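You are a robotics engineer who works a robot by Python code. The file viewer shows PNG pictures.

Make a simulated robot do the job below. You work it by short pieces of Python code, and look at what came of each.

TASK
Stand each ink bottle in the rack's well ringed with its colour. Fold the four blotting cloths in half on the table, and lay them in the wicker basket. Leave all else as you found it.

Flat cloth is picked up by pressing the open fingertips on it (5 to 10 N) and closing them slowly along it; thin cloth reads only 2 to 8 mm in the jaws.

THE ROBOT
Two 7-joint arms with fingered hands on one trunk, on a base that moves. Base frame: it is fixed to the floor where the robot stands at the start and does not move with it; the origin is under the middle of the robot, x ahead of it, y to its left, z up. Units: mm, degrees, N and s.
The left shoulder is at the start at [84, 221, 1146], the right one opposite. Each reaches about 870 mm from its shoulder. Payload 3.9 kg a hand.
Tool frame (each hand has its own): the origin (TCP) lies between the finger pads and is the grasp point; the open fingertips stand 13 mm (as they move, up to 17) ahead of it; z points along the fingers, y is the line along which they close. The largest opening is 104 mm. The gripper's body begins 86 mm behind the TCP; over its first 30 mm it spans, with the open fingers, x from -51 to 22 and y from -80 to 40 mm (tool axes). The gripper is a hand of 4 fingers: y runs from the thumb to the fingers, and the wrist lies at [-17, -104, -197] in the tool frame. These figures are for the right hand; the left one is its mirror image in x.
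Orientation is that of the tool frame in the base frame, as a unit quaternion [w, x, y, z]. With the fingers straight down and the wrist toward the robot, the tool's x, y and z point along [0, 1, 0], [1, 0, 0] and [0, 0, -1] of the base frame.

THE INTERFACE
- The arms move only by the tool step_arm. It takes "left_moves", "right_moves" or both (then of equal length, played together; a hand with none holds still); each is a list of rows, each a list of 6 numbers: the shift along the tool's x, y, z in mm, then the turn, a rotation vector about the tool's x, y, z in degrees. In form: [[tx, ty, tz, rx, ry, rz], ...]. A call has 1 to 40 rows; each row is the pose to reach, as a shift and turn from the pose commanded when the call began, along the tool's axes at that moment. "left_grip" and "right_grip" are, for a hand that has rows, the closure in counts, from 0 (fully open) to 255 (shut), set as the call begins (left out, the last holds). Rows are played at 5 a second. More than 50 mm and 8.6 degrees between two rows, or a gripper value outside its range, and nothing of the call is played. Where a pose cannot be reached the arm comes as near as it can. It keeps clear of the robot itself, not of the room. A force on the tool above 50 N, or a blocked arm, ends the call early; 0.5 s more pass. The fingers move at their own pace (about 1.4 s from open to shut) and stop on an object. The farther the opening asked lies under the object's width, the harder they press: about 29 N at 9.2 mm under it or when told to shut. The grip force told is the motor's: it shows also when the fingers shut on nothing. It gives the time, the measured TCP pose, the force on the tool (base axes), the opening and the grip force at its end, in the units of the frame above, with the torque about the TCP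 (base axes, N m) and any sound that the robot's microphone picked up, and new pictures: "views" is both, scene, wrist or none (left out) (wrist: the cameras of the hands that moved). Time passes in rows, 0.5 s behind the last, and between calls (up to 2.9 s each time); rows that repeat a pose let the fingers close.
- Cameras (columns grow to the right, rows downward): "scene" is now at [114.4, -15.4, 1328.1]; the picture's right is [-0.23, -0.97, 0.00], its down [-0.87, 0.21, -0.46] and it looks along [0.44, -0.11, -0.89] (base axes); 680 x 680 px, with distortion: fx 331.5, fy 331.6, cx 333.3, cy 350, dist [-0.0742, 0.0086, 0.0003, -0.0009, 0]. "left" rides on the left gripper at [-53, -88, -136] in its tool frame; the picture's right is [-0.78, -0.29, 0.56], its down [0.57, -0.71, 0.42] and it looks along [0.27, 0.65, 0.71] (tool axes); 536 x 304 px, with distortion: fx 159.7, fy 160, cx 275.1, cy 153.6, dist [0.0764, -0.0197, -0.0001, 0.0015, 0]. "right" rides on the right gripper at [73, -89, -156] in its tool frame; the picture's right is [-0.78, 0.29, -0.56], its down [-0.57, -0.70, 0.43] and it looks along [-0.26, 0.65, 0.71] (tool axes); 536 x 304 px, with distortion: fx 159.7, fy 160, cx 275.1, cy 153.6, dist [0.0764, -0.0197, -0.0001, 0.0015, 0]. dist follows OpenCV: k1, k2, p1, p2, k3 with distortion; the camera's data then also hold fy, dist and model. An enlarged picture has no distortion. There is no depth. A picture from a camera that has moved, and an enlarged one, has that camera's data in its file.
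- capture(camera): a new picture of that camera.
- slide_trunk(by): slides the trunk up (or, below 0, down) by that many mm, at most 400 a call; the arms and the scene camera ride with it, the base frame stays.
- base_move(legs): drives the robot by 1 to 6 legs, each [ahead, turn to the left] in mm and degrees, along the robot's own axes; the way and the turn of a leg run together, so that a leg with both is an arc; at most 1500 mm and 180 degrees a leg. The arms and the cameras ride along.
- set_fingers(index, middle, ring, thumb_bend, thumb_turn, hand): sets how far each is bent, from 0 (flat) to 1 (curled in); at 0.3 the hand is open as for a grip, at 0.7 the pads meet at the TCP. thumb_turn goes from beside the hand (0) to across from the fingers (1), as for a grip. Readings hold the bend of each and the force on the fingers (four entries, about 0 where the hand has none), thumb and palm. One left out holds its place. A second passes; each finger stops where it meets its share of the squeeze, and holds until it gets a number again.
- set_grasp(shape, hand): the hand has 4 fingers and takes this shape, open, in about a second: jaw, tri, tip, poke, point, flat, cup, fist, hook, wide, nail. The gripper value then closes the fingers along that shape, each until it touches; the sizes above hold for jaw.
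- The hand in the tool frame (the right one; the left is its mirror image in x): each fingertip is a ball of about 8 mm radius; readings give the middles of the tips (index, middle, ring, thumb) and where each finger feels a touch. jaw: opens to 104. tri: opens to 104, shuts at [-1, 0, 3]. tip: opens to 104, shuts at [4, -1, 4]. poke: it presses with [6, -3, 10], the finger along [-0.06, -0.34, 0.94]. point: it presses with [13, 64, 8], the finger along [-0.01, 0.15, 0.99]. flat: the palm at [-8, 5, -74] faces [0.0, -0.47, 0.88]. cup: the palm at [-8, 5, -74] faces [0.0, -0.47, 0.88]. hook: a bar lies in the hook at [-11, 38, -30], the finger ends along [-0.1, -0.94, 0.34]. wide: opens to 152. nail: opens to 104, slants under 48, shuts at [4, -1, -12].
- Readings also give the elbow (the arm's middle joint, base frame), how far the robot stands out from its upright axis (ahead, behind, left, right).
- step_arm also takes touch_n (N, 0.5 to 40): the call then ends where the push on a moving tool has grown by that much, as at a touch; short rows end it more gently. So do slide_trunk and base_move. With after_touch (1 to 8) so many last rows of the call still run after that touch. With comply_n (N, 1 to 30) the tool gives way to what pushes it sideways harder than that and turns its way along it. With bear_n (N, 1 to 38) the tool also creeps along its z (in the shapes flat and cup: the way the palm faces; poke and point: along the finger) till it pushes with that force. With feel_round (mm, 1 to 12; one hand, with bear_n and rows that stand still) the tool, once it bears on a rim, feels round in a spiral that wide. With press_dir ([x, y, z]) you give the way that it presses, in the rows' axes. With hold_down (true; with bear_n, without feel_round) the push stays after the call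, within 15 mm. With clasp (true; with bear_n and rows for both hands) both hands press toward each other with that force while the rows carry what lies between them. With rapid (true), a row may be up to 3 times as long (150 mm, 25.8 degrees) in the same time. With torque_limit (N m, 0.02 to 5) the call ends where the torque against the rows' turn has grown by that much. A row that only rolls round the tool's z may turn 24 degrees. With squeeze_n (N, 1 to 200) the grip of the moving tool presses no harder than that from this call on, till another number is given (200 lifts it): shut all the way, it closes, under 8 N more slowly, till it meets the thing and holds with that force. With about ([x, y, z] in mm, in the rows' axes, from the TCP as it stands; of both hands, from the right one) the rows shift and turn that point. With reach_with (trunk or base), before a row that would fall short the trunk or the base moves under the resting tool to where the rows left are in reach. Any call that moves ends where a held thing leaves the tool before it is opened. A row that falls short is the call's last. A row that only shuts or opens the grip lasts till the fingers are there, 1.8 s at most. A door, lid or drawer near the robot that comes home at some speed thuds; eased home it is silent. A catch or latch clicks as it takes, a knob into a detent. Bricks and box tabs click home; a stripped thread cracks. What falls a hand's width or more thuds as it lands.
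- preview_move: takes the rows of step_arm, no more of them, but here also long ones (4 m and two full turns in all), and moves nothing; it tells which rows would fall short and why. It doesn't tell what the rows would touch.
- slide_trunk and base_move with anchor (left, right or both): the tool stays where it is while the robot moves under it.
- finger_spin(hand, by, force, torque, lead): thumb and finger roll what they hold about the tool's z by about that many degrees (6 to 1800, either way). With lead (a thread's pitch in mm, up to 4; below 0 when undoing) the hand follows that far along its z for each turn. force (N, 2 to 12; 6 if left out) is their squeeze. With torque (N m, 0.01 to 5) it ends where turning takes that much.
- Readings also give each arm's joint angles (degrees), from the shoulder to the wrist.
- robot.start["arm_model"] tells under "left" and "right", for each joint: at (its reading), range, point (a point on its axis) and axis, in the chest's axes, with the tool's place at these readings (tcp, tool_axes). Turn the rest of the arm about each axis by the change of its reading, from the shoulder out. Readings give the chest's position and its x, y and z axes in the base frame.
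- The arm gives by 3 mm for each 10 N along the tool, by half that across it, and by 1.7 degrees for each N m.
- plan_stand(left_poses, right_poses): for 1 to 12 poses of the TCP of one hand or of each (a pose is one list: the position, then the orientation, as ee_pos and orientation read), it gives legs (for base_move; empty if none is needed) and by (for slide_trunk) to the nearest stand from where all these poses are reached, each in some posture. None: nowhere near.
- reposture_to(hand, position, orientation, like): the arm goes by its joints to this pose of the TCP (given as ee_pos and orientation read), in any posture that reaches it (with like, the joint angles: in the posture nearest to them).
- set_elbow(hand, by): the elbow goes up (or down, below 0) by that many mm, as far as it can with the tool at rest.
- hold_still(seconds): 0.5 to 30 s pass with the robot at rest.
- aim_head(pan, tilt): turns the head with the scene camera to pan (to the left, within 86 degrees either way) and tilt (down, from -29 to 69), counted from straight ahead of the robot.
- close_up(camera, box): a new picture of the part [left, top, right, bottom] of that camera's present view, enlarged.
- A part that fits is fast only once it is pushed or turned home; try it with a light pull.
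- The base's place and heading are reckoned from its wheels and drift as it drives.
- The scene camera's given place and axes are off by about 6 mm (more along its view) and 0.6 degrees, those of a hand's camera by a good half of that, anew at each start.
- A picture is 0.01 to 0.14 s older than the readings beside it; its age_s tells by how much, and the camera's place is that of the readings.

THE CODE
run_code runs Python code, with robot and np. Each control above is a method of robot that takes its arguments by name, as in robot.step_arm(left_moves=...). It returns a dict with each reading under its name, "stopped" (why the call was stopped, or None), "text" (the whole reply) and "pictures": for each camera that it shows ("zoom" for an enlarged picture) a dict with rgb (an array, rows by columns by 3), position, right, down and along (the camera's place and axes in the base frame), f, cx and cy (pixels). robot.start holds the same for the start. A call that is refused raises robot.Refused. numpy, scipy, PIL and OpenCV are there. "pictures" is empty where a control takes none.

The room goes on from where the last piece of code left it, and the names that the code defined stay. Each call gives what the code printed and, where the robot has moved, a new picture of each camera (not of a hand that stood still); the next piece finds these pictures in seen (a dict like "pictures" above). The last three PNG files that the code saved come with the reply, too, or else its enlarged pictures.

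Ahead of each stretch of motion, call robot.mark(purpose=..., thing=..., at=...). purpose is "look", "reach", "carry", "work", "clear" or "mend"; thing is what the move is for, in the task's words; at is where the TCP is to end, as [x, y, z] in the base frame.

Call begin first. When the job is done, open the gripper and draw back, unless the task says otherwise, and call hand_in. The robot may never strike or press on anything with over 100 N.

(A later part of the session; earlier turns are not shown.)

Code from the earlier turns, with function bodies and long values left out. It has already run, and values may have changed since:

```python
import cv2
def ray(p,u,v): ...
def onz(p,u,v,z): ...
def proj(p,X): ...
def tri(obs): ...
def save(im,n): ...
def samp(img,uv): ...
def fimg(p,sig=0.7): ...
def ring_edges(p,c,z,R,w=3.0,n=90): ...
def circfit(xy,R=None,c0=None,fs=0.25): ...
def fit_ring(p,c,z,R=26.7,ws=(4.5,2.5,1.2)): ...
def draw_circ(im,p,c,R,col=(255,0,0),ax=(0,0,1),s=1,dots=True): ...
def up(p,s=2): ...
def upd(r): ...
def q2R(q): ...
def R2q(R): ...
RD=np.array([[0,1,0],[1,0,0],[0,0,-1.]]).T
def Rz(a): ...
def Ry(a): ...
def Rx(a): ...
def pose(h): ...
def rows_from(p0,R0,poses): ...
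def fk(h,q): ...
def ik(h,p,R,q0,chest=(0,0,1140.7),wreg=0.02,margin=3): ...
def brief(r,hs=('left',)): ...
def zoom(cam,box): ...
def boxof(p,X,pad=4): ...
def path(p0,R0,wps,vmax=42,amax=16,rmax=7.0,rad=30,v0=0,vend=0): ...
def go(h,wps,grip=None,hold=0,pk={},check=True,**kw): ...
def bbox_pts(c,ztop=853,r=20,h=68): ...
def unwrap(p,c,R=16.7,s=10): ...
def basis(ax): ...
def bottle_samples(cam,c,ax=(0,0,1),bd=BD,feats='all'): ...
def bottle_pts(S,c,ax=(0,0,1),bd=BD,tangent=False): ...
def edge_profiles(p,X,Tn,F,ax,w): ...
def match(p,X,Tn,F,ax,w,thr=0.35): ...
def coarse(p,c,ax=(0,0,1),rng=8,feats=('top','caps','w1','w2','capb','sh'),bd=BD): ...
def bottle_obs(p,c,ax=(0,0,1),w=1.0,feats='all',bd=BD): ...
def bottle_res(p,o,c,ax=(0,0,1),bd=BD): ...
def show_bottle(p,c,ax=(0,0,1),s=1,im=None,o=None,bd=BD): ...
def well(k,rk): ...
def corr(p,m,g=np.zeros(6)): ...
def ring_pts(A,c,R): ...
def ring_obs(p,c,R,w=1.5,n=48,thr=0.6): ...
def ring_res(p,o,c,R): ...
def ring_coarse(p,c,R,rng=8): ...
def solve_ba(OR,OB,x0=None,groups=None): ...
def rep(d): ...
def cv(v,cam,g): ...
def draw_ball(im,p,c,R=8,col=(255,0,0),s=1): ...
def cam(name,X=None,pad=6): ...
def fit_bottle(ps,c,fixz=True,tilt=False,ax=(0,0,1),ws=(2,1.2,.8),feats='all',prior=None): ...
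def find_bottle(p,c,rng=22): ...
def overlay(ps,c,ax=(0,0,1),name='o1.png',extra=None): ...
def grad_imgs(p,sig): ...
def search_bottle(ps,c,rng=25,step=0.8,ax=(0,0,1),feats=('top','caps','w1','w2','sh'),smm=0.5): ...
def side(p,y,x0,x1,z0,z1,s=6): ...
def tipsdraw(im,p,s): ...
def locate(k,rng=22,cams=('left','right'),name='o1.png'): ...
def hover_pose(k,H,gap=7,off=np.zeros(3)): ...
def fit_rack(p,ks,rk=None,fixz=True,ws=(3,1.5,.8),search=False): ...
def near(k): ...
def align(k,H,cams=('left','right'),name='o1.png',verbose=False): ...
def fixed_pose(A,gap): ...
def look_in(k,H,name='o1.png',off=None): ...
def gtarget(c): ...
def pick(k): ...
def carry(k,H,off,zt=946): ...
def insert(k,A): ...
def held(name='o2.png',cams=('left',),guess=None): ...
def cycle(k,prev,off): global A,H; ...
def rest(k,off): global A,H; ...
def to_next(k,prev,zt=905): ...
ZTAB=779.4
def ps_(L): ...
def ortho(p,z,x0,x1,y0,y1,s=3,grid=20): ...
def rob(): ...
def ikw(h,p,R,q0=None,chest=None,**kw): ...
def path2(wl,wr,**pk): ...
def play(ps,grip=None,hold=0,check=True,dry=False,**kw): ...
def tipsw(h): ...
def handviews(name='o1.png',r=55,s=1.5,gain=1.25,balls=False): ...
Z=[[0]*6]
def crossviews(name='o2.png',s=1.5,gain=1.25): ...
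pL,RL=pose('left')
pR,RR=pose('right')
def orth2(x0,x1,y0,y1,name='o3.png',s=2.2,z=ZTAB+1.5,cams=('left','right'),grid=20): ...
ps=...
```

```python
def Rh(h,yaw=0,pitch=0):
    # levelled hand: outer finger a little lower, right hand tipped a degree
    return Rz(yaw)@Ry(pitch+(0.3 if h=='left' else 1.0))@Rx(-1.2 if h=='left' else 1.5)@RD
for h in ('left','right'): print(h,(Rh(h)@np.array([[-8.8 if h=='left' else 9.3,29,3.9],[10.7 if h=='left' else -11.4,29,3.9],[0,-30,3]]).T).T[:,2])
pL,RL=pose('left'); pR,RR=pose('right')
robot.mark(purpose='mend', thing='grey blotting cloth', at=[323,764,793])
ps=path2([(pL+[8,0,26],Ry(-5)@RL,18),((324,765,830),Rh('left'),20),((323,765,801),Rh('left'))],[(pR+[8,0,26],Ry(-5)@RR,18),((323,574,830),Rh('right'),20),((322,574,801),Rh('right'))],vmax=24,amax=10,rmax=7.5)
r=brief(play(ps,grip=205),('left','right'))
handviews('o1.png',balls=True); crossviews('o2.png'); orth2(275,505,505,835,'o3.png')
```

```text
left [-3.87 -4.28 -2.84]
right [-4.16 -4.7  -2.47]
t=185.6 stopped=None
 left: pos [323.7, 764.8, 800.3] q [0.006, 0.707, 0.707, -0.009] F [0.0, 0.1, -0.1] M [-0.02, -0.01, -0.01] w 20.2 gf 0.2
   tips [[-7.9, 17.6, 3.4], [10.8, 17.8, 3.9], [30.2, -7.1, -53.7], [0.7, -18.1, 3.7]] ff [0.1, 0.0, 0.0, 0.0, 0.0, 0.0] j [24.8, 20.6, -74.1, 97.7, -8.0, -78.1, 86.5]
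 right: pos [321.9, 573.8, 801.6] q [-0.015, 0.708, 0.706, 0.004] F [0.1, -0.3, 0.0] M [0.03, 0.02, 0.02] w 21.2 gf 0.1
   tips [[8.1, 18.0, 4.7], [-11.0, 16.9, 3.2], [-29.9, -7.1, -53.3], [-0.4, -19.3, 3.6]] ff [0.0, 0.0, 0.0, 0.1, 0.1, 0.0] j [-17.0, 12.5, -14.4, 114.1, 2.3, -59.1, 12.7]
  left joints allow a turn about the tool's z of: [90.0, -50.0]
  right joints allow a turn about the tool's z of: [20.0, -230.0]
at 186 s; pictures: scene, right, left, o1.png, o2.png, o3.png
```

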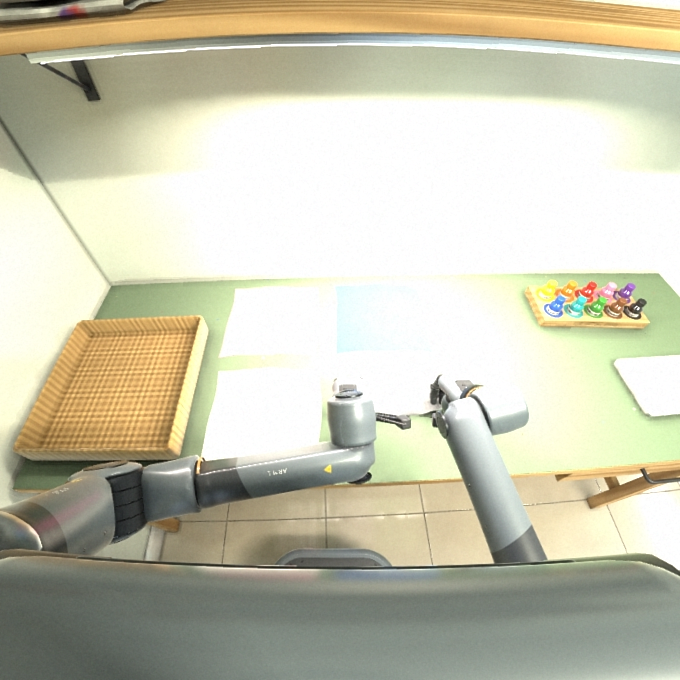

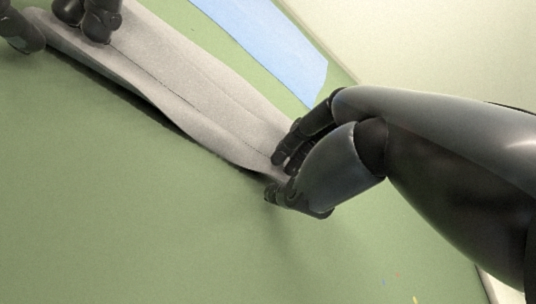

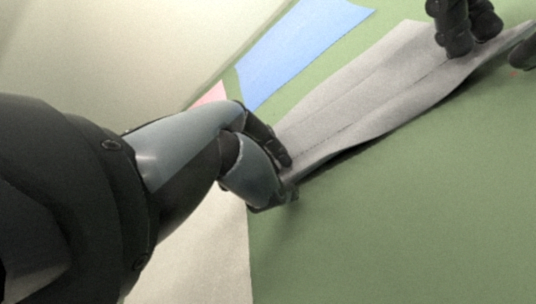

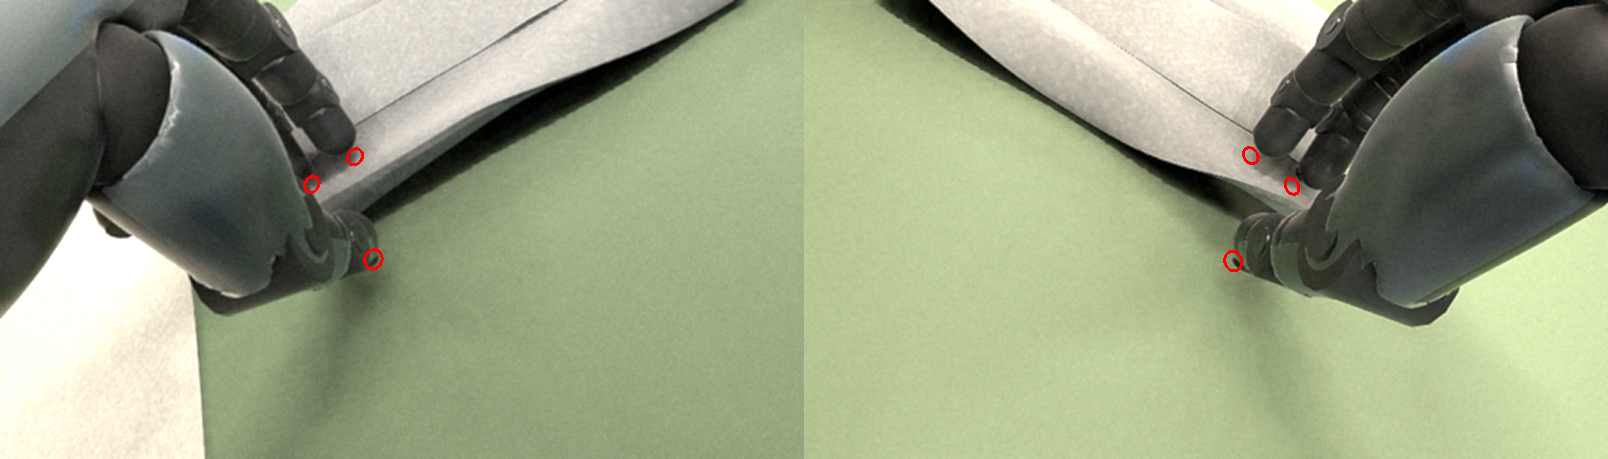

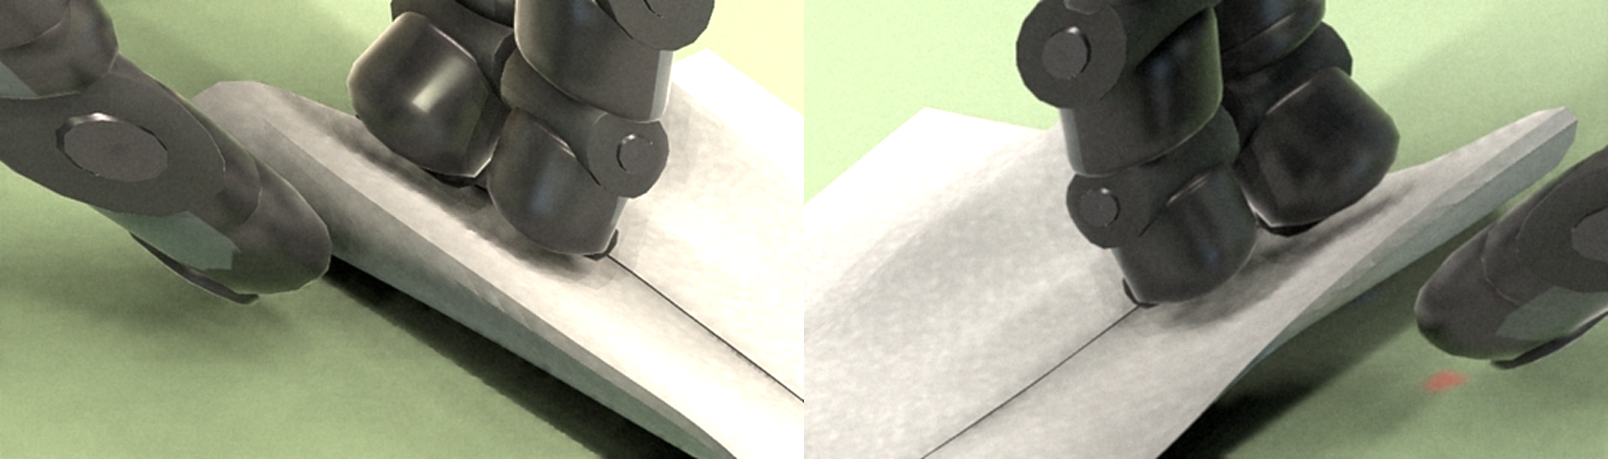

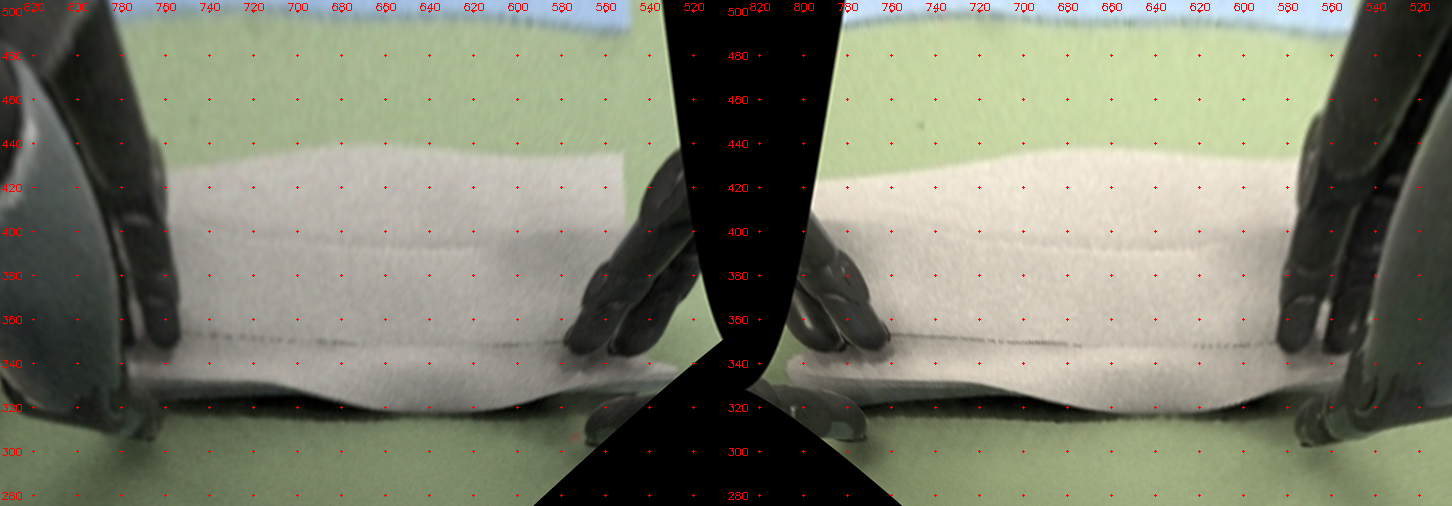

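```python
r=brief(upd(robot.step_arm(left_moves=[[0,0,3,0,0,0]]*4,right_moves=[[0,0,4,0,0,0]]*4,bear_n=4)),('left','right'))
crossviews('o1.png')
r=brief(upd(robot.step_arm(left_moves=Z*8,right_moves=Z*8,bear_n=4,left_grip=255,right_grip=255,squeeze_n=20)),('left','right'))
crossviews('o2.png'); handviews('o3.png')
```

```text
t=186.9 stopped=None
 left: pos [323.2, 764.8, 792.0] q [0.008, 0.707, 0.707, -0.008] F [0.4, 0.1, 2.6] M [0.02, -0.02, -0.02] w 20.2 gf 0.0
   tips [[-7.9, 17.6, 3.4], [10.8, 17.8, 3.9], [30.2, -7.1, -53.7], [0.7, -18.1, 3.7]] ff [0.0, 0.1, 0.1, 0.0, 0.1, 0.0] j [24.5, 20.3, -74.4, 96.1, -8.6, -76.9, 87.1]
 right: pos [321.9, 574.8, 792.3] q [-0.013, 0.708, 0.706, 0.005] F [0.1, -0.3, 3.7] M [0.0, -0.05, 0.03] w 21.1 gf 0.1
   tips [[8.1, 18.0, 4.7], [-11.0, 17.3, 2.6], [-29.9, -7.1, -53.3], [-0.4, -19.3, 3.6]] ff [0.1, 0.0, 0.0, 0.0, 0.1, 0.0] j [-17.1, 12.3, -14.6, 112.4, 1.9, -57.3, 12.7]
  left_mean force: [0.09, -0.01, 0.82]
  right_mean force: [0.11, -0.27, 1.45]
  left joints allow a turn about the tool's z of: [90.0, -50.0]
  right joints allow a turn about the tool's z of: [20.0, -230.0]
t=189.8 stopped=None
 left: pos [322.7, 763.9, 793.2] q [0.008, 0.707, 0.707, -0.009] F [-1.1, -1.1, 3.7] M [-0.08, -0.03, -0.02] w 0.0 gf 20.0
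   tips [[-7.3, 5.2, 4.7], [11.4, 2.3, 2.6], [29.3, -4.9, -64.1], [1.0, -8.9, 3.8]] ff [0.0, 0.0, 0.0, 0.0, 0.1, 0.0] j [24.5, 20.3, -74.3, 96.3, -8.5, -76.9, 87.0]
 right: pos [322.2, 575.7, 794.6] q [-0.014, 0.708, 0.706, 0.006] F [1.5, 0.9, 3.7] M [0.04, -0.01, 0.0] w 0.0 gf 19.5
   tips [[6.9, 5.3, 4.7], [-10.7, 3.7, 4.6], [-30.0, -5.4, -63.8], [-0.7, -8.5, 4.3]] ff [0.0, 0.1, 0.0, 0.0, 0.1, 0.0] j [-17.0, 12.2, -14.5, 112.7, 2.1, -57.6, 12.8]
  left_mean force: [-0.2, -0.69, 4.3]
  right_mean force: [1.61, 0.49, 4.42]
  left joints allow a turn about the tool's z of: [90.0, -40.0]
  right joints allow a turn about the tool's z of: [20.0, -230.0]
at 190 s; pictures: scene, right, left, o1.png, o2.png, o3.png
```

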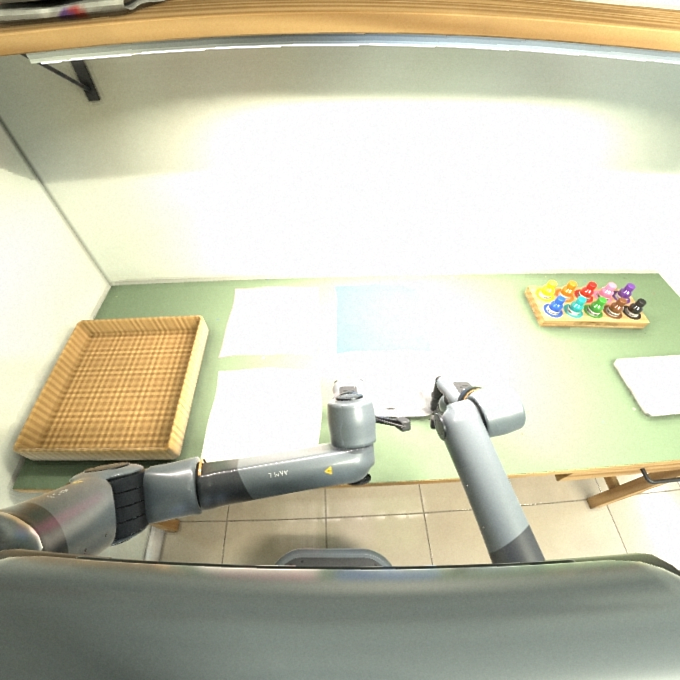

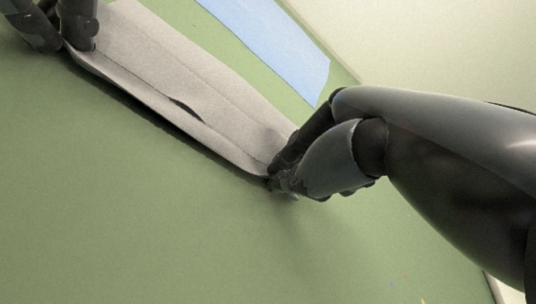

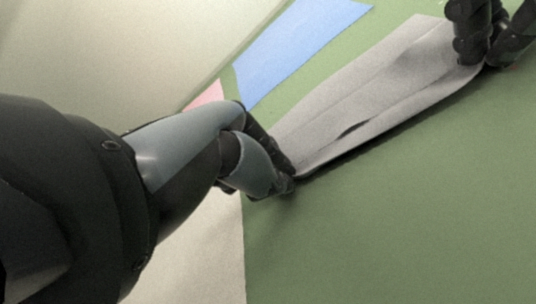

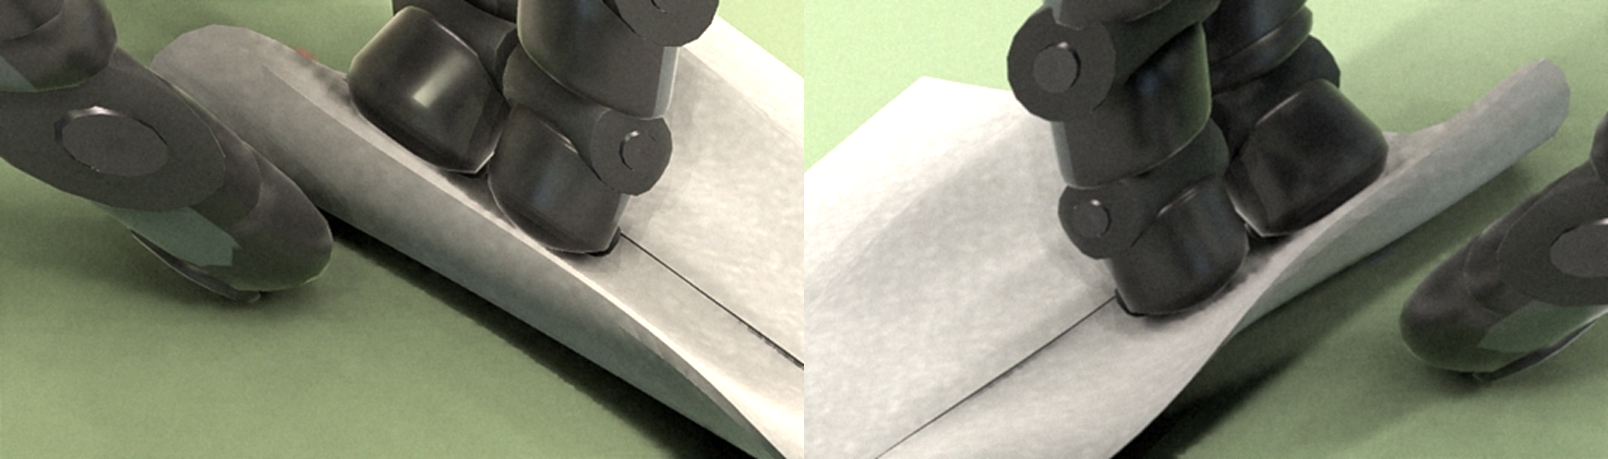

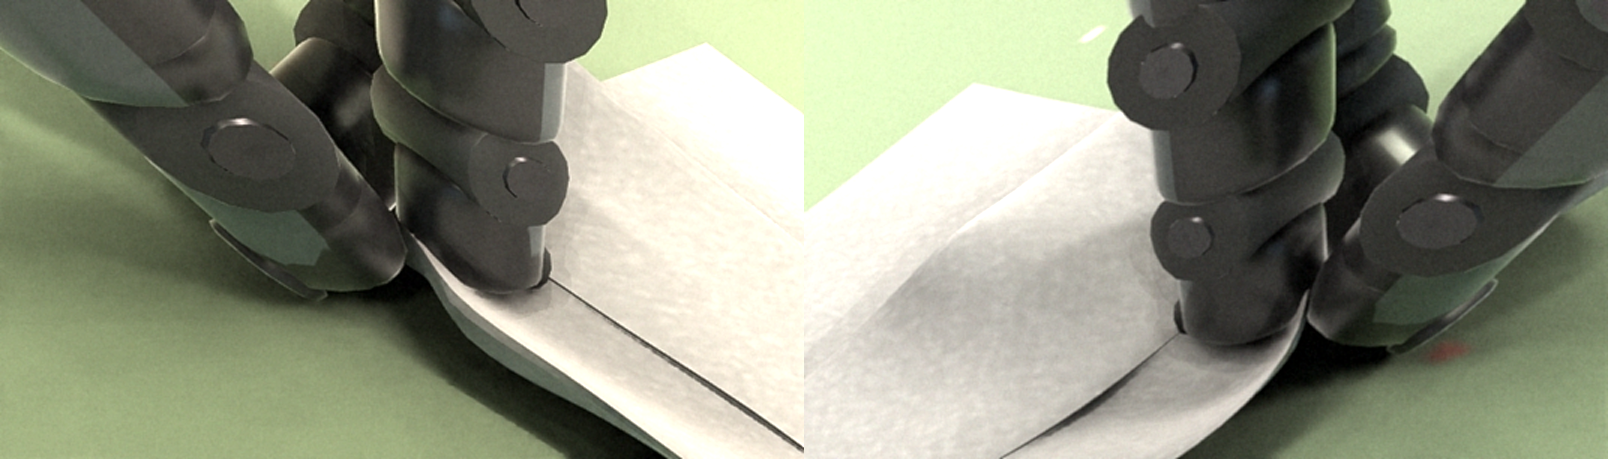

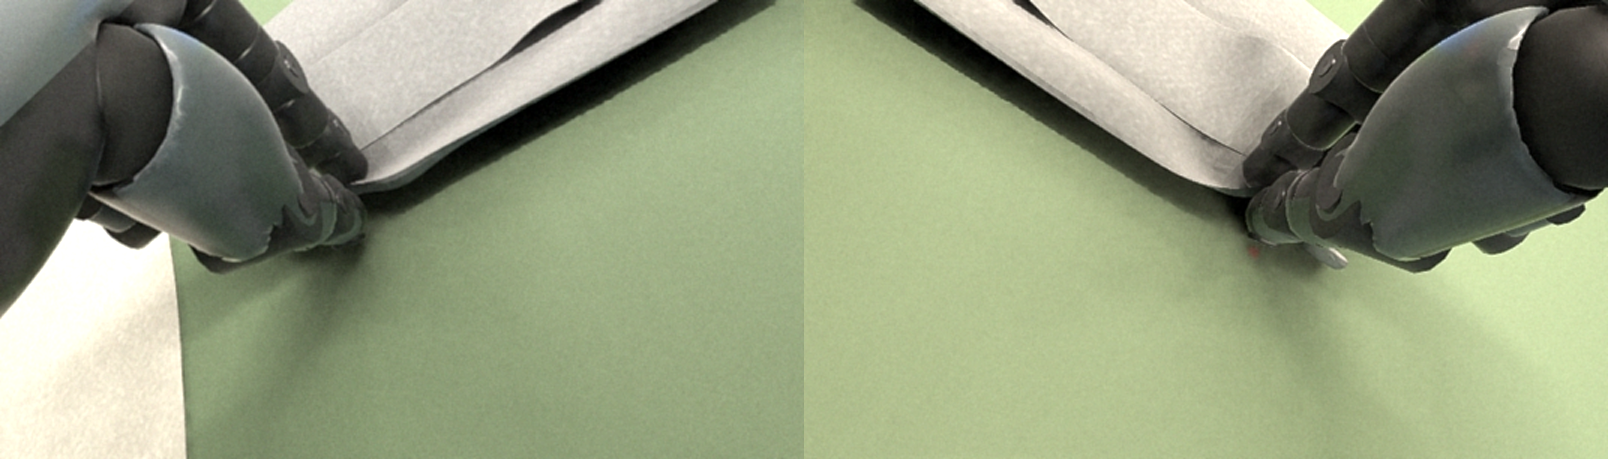

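```python
pL,RL=pose('left'); pR,RR=pose('right')
ps=path2([(pL+[6,-1,60],RL,40),((345,763,935),RL)],[(pR+[6,1,60],RR,40),((345,577,935),RR)],vmax=22,amax=9)
r=brief(play(ps),('left','right'))
def sideview(x,y0,y1,z0,z1,cams=('left','right','scene'),name='o1.png',s=1.8):
    ims=[]
    for h in cams:
        X=np.array([(x,y,z) for y in (y0,y1) for z in (z0,z1)])
        p=cam(h) if h!='scene' else cam(h,X,2)
        ys=y1-(np.arange(int((y1-y0)*s))+.5)/s; zs=z1-(np.arange(int((z1-z0)*s))+.5)/s
        X=np.stack([np.full(len(ys)*len(zs),x),np.tile(ys,len(zs)),np.repeat(zs,len(ys))],1)
        uv=proj(p,X); D=X-p['position']; dz=D@p['along']; uv[(dz<=0)|(np.linalg.norm(D,axis=1)>2.35*dz)]=-10
        uv=uv.reshape(len(zs),len(ys),2).astype(np.float32); im=cv2.remap(np.ascontiguousarray(p['rgb']),uv[...,0],uv[...,1],cv2.INTER_CUBIC)
        for z in range(int(z0/20+1)*20,int(z1),20):
            cv2.putText(im,str(z),(0,int((z1-z)*s)+4),0,.35,(255,0,0),1)
            for y in range(int(y0/20+1)*20,int(y1),20): cv2.circle(im,(int((y1-y)*s),int((z1-z)*s)),1,(255,0,0),-1)
        ims.append(im)
    save(np.hstack(ims),name)
sideview(345,520,820,770,960)
save(np.hstack([np.clip(up(zoom(h,b),1.5)*1.25,0,255).astype(np.uint8) for h,b in (('left',[255,0,535,260]),('right',[0,0,280,260]))]),'o2.png')
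```

```text
t=192.0 stopped=None
 left: pos [345.6, 763.6, 933.7] q [0.006, 0.707, 0.707, -0.009] F [-0.3, -0.9, -0.1] M [0.02, -0.04, 0.0] w 0.0 gf 19.7
   tips [[-7.3, 5.2, 4.7], [11.4, 2.3, 2.6], [29.5, -3.8, -64.7], [2.2, -8.7, 2.6]] ff [0.0, 0.1, 0.1, 0.1, 0.0, 0.0] j [30.9, 20.1, -64.0, 112.5, 0.7, -94.9, 76.8]
 right: pos [344.6, 575.9, 932.9] q [-0.015, 0.708, 0.706, 0.004] F [0.0, 0.3, 0.0] M [0.06, 0.0, 0.03] w 0.0 gf 19.9
   tips [[6.9, 5.3, 4.7], [-10.7, 3.7, 4.6], [-30.0, -5.4, -63.8], [-0.7, -8.5, 4.3]] ff [0.0, 0.0, 0.0, 0.1, 0.0, 0.0] j [-7.2, 14.4, -11.1, 128.3, 6.6, -82.4, 14.4]
  left joints allow a turn about the tool's z of: [260.0, -30.0]
  right joints allow a turn about the tool's z of: [20.0, -230.0]
at 193 s; pictures: scene, right, left, o1.png, o2.png
```

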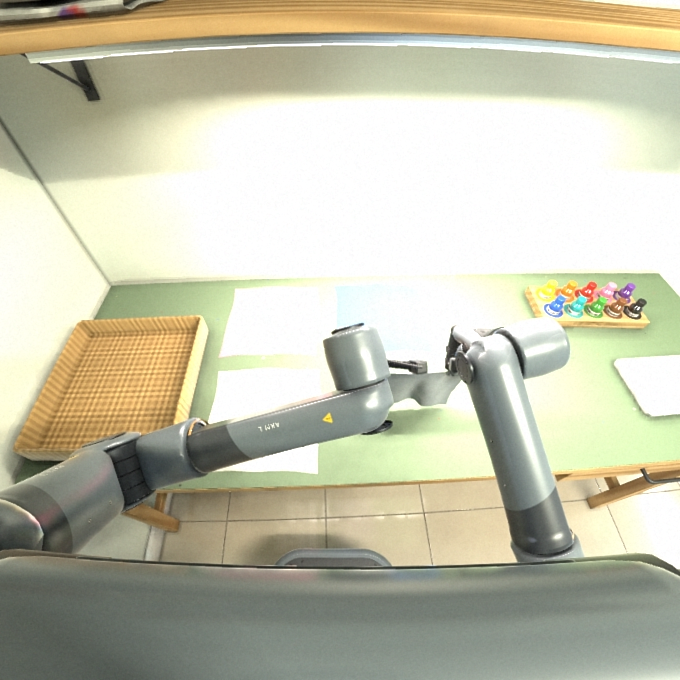

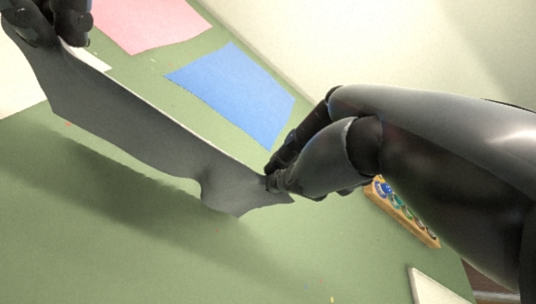

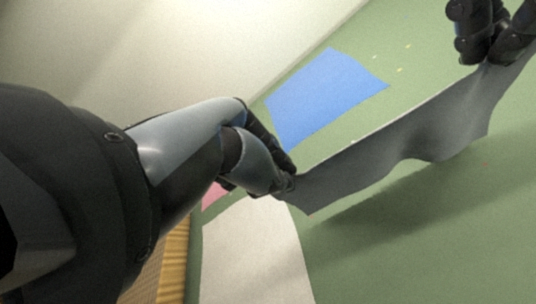

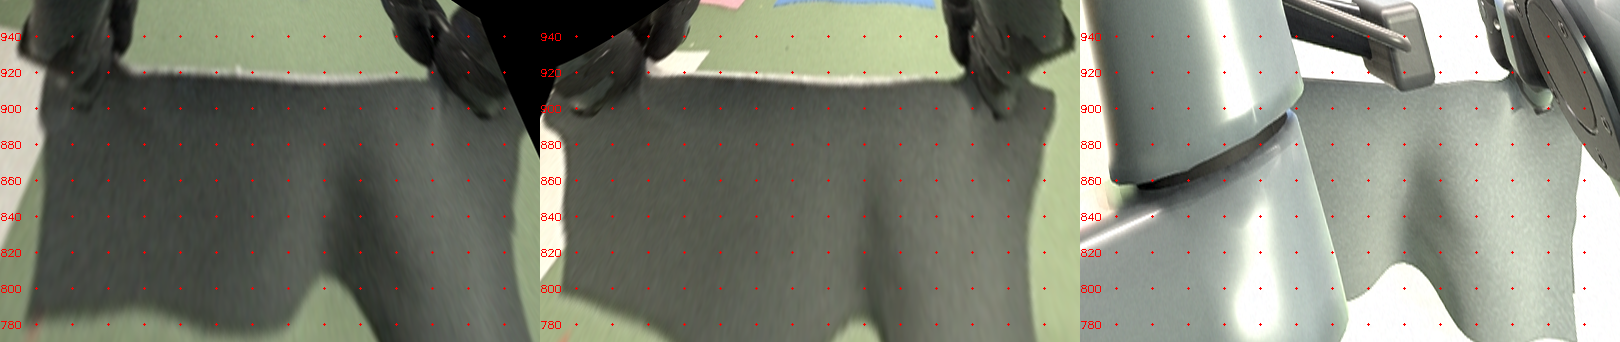

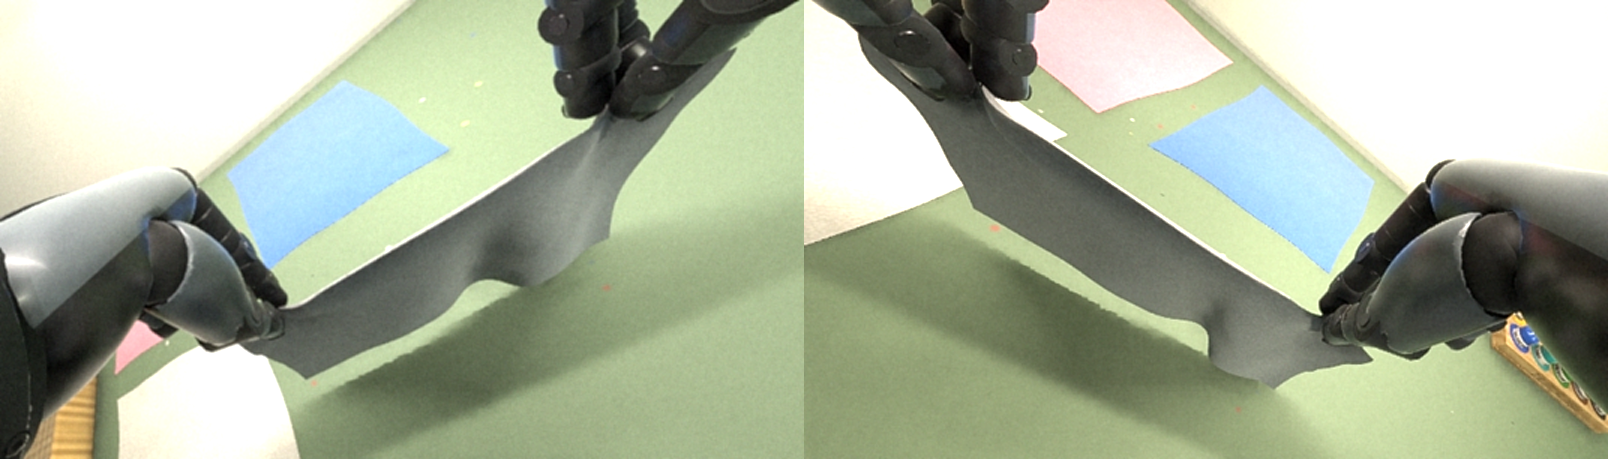

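```python
pL,RL=pose('left'); pR,RR=pose('right')
robot.mark(purpose='work', thing='grey blotting cloth', at=[445,763,803])
def laypath(h,y,R0,x0,x1,zf,pit,ztop=None,L=128):
    s=np.sign(x1-x0)
    return [((x0-s*12,y,zf+L+12),R0,14),((x0+s*28,y,zf+L-24),Ry(pit*.2)@R0,20),((x1-s*22,y,zf+27),Ry(pit*.9)@R0,20),((x1,y,zf+23),Ry(pit)@R0)]
ps=path2(laypath('left',763,RL,305,447,ZTAB,20),laypath('right',576.5,RR,305,447,ZTAB,20),vmax=17,amax=7)
print(len(ps['left']))
r=brief(play(ps),('left','right'))
crossviews('o2.png'); orth2(255,505,505,835,'o3.png')
```

```text
17
t=197.0 stopped=None
 left: pos [446.9, 763.2, 802.2] q [-0.115, 0.696, 0.697, -0.13] F [-0.3, -0.4, 0.1] M [-0.01, -0.05, 0.0] w 0.0 gf 20.1
   tips [[-7.3, 5.2, 4.7], [10.7, 4.3, 4.0], [29.5, -3.8, -64.7], [2.3, -7.5, 3.2]] ff [0.0, 0.0, 0.0, 0.0, 0.0, 0.0] j [42.5, 8.5, -57.3, 66.6, 25.9, -73.8, 62.2]
 right: pos [447.0, 577.3, 802.0] q [-0.137, 0.698, 0.694, -0.115] F [-0.4, 0.1, 0.3] M [0.04, -0.05, 0.0] w 0.0 gf 20.0
   tips [[6.9, 5.3, 4.7], [-10.7, 3.7, 4.6], [-30.0, -5.4, -63.8], [-0.8, -7.2, 3.7]] ff [0.0, 0.1, 0.0, 0.1, 0.0, 0.0] j [20.2, 13.2, -12.4, 78.8, 15.2, -78.8, 13.7]
  left joints allow a turn about the tool's z of: [80.0, -40.0]
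  right joints allow a turn about the tool's z of: [20.0, -70.0]
at 197 s; pictures: scene, right, left, o2.png, o3.png
```

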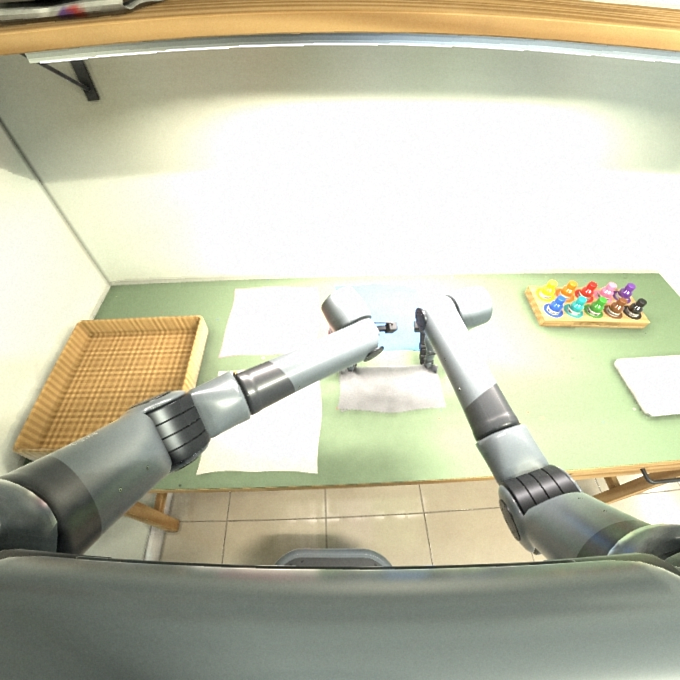

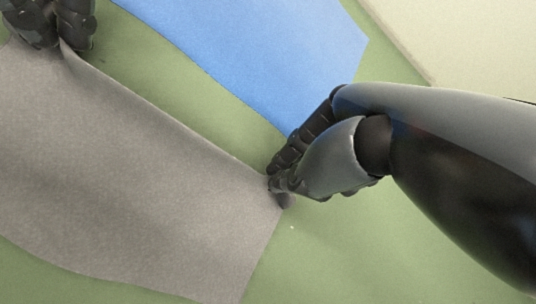

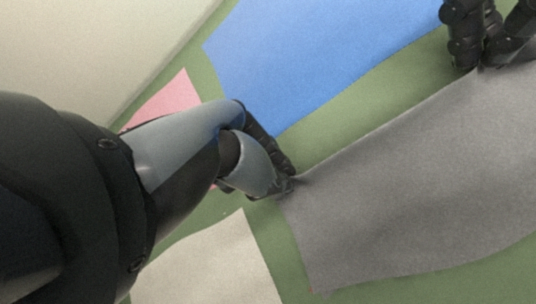

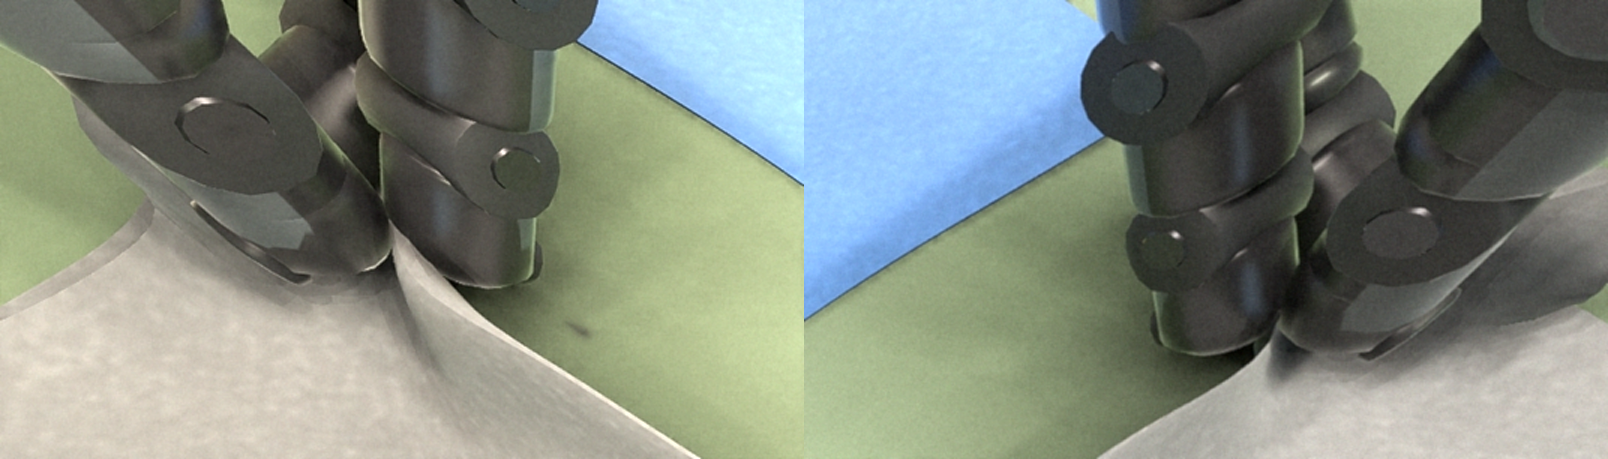

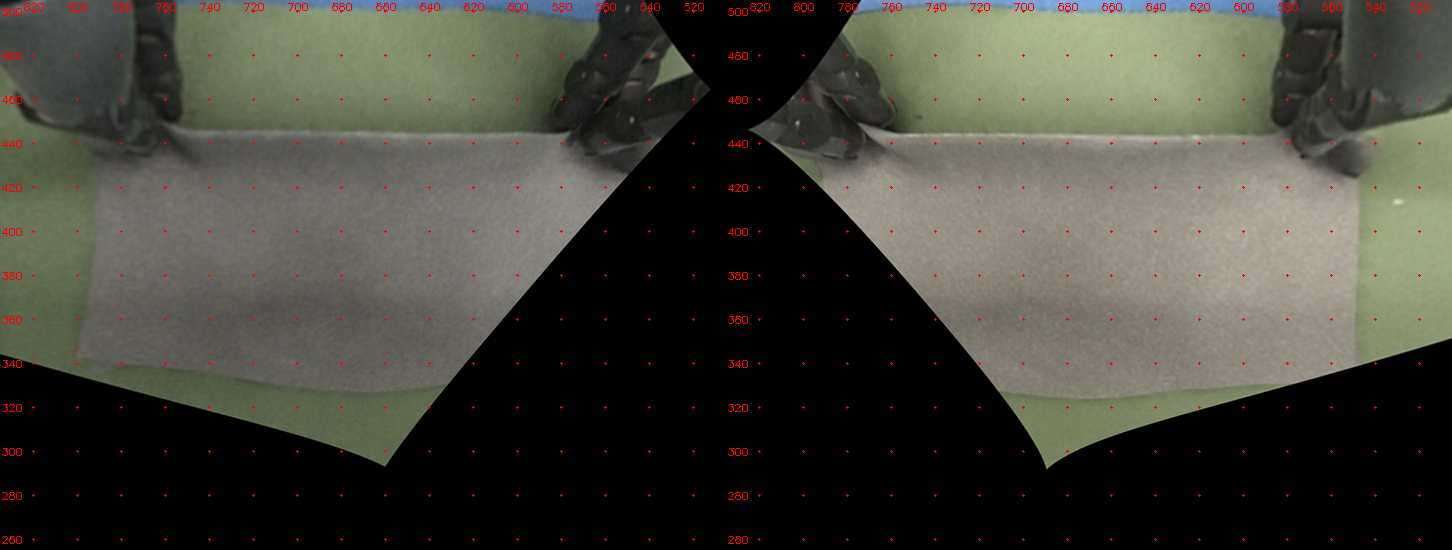

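```python
pL,RL=pose('left'); pR,RR=pose('right')
robot.mark(purpose='clear', thing='grey blotting cloth', at=[458,763,840])
upd(robot.step_arm(left_moves=Z,right_moves=Z,left_grip=200,right_grip=200))
crossviews('o1.png')
robot.mark(purpose='reach', thing='cream blotting cloth', at=[332,1063,792])
ps=path2([(pL+[16,0,62],Ry(-4)@RL,40),((333,1061,872),Rh('left',-1.2),40),((333,1061,835),Rh('left',-1.2))],
         [(pR+[16,0,62],Ry(-4)@RR,40),((329,874,872),Rh('right',-1.2),40),((329,874,835),Rh('right',-1.2))])
r=brief(play(ps,grip=150),('left','right'))
orth2(175,485,815,1125,'o2.png')
save(cam('scene',np.array([(300,530,780),(480,530,780),(300,810,780),(480,810,780)]),5)['rgb'],'o3.png')
```

```text
t=201.0 stopped=None
 left: pos [331.8, 1059.9, 835.6] q [0.004, 0.713, 0.701, -0.009] F [-0.2, 0.0, 0.0] M [-0.01, -0.02, 0.0] w 41.1 gf 0.0
   tips [[-8.7, 29.1, 4.2], [10.9, 29.2, 3.8], [29.8, -6.7, -54.6], [0.1, -29.8, 3.5]] ff [0.1, 0.1, 0.0, 0.1, 0.0, 0.0] j [-6.1, 60.7, -39.8, 122.9, 5.0, -53.2, 65.5]
 right: pos [328.9, 873.5, 835.3] q [-0.018, 0.714, 0.699, 0.001] F [0.0, -0.3, 0.1] M [0.03, 0.02, 0.03] w 39.3 gf 0.1
   tips [[9.1, 29.0, 3.9], [-11.8, 28.5, 3.4], [-29.5, -6.9, -54.5], [0.2, -29.7, 3.1]] ff [0.0, 0.0, 0.1, 0.0, 0.0, 0.1] j [16.8, 13.0, -63.5, 99.8, -12.2, -80.0, 70.0]
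  left joints allow a turn about the tool's z of: [50.0, -30.0]
  right joints allow a turn about the tool's z of: [40.0, -250.0]
at 201 s; pictures: scene, right, left, o1.png, o2.png, o3.png
```

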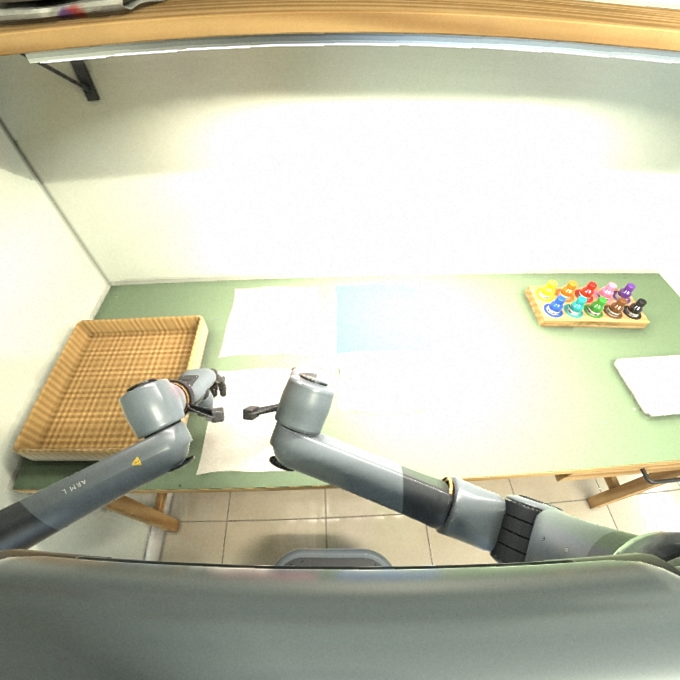

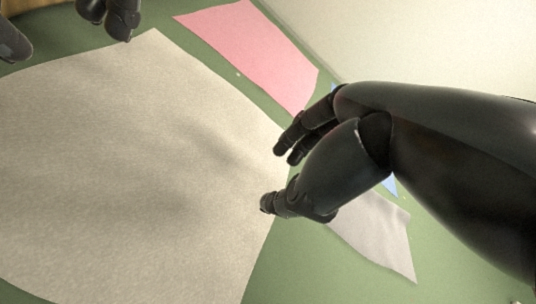

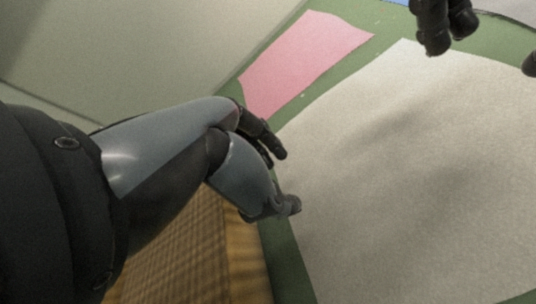

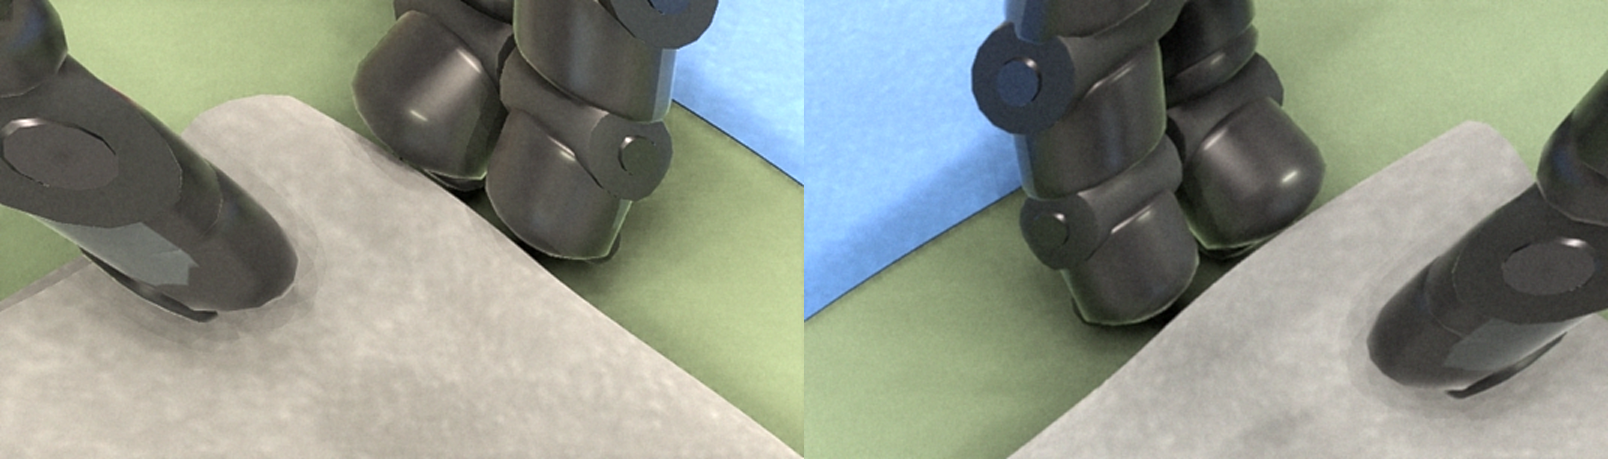

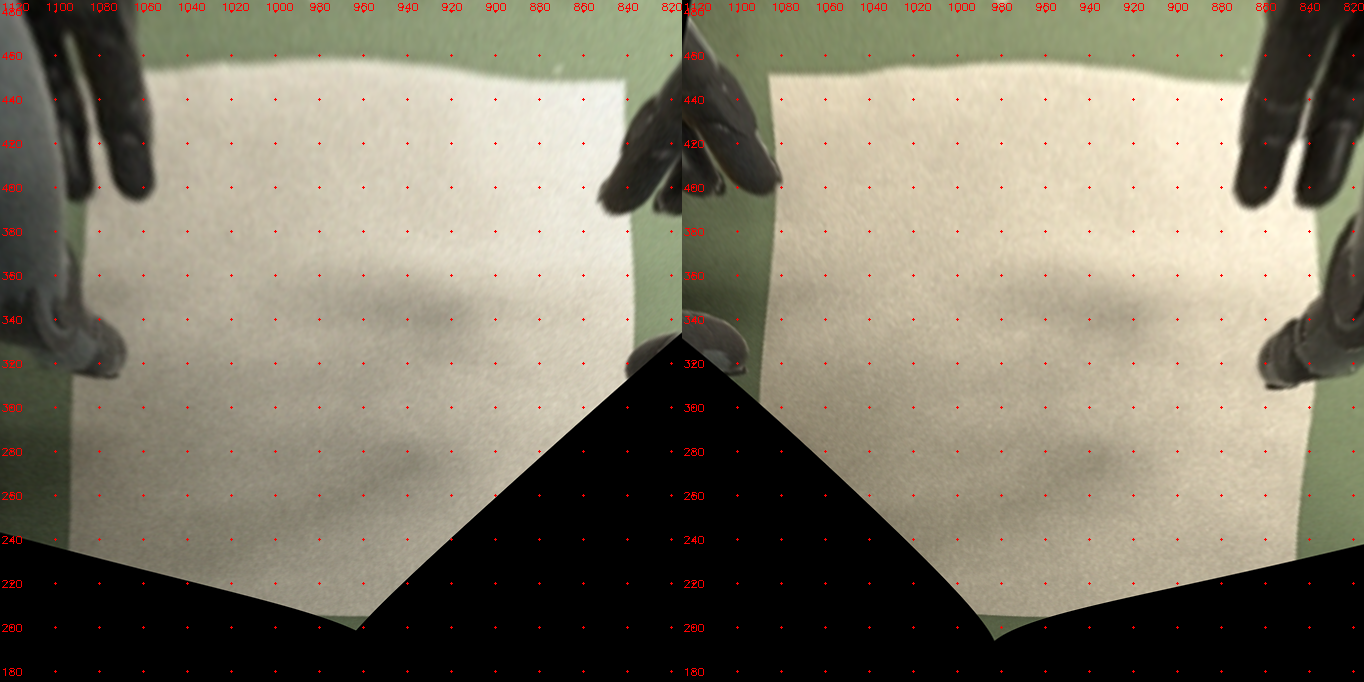

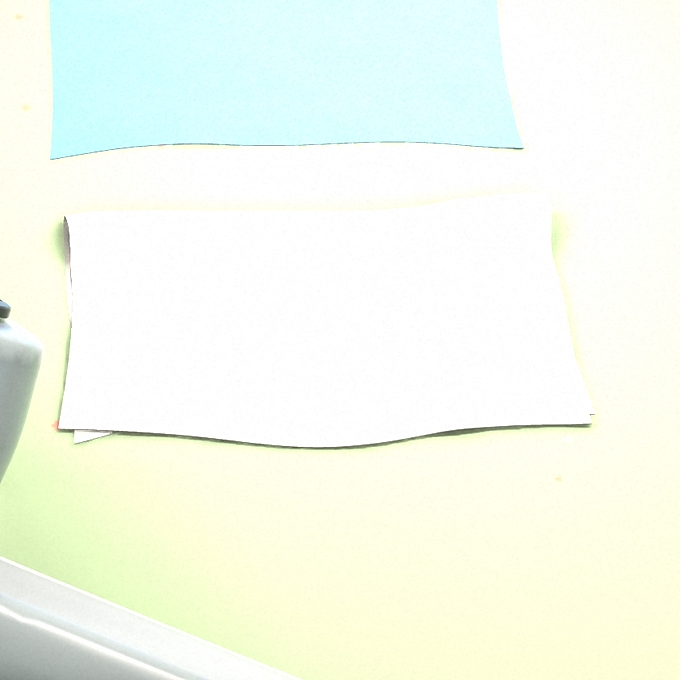

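```python
def press(tl,tr,yaw,f=5.5,z=795.5):
    ps=path2([((*tl,z+12),Rh('left',yaw),8),((*tl,z),Rh('left',yaw))],[((*tr,z+12),Rh('right',yaw),8),((*tr,z),Rh('right',yaw))],vmax=22,amax=10)
    play(ps)
    return brief(upd(robot.step_arm(left_moves=Z*4,right_moves=Z*4,bear_n=f)),('left','right'))
def close(f=5.5,n=9):
    return brief(upd(robot.step_arm(left_moves=Z*n,right_moves=Z*n,bear_n=f,left_grip=255,right_grip=255,squeeze_n=20)),('left','right'))
robot.mark(purpose='work', thing='cream blotting cloth', at=[331,1060,792])
r=press((331,1060),(327,871),-1.2)
```

```text
t=204.0 stopped=None
 left: pos [332.1, 1059.1, 791.4] q [0.008, 0.713, 0.702, -0.009] F [-0.9, 2.4, 6.3] M [0.06, -0.01, 0.01] w 42.4 gf 0.1
   tips [[-8.7, 29.1, 4.2], [10.2, 28.5, 3.5], [29.8, -6.7, -54.6], [0.1, -29.8, 3.5]] ff [0.0, 0.0, 0.1, 0.1, 0.2, 0.1] j [-5.7, 56.2, -43.0, 114.8, 0.0, -47.9, 66.9]
 right: pos [327.2, 871.6, 792.0] q [-0.013, 0.714, 0.7, 0.006] F [0.6, 0.1, 4.6] M [0.0, -0.12, 0.05] w 40.6 gf 0.0
   tips [[9.1, 29.0, 3.9], [-10.8, 29.3, 3.3], [-29.5, -6.9, -54.5], [0.2, -29.7, 3.1]] ff [0.1, 0.0, 0.1, 0.0, 0.1, 0.1] j [15.3, 13.0, -65.2, 93.2, -15.2, -73.0, 73.3]
  left_mean force: [-0.17, 0.76, 2.97]
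  right_mean force: [0.38, -0.67, 3.08]
  left joints allow a turn about the tool's z of: [50.0, -30.0]
  right joints allow a turn about the tool's z of: [40.0, -250.0]
at 204 s; pictures: scene, right, left
```

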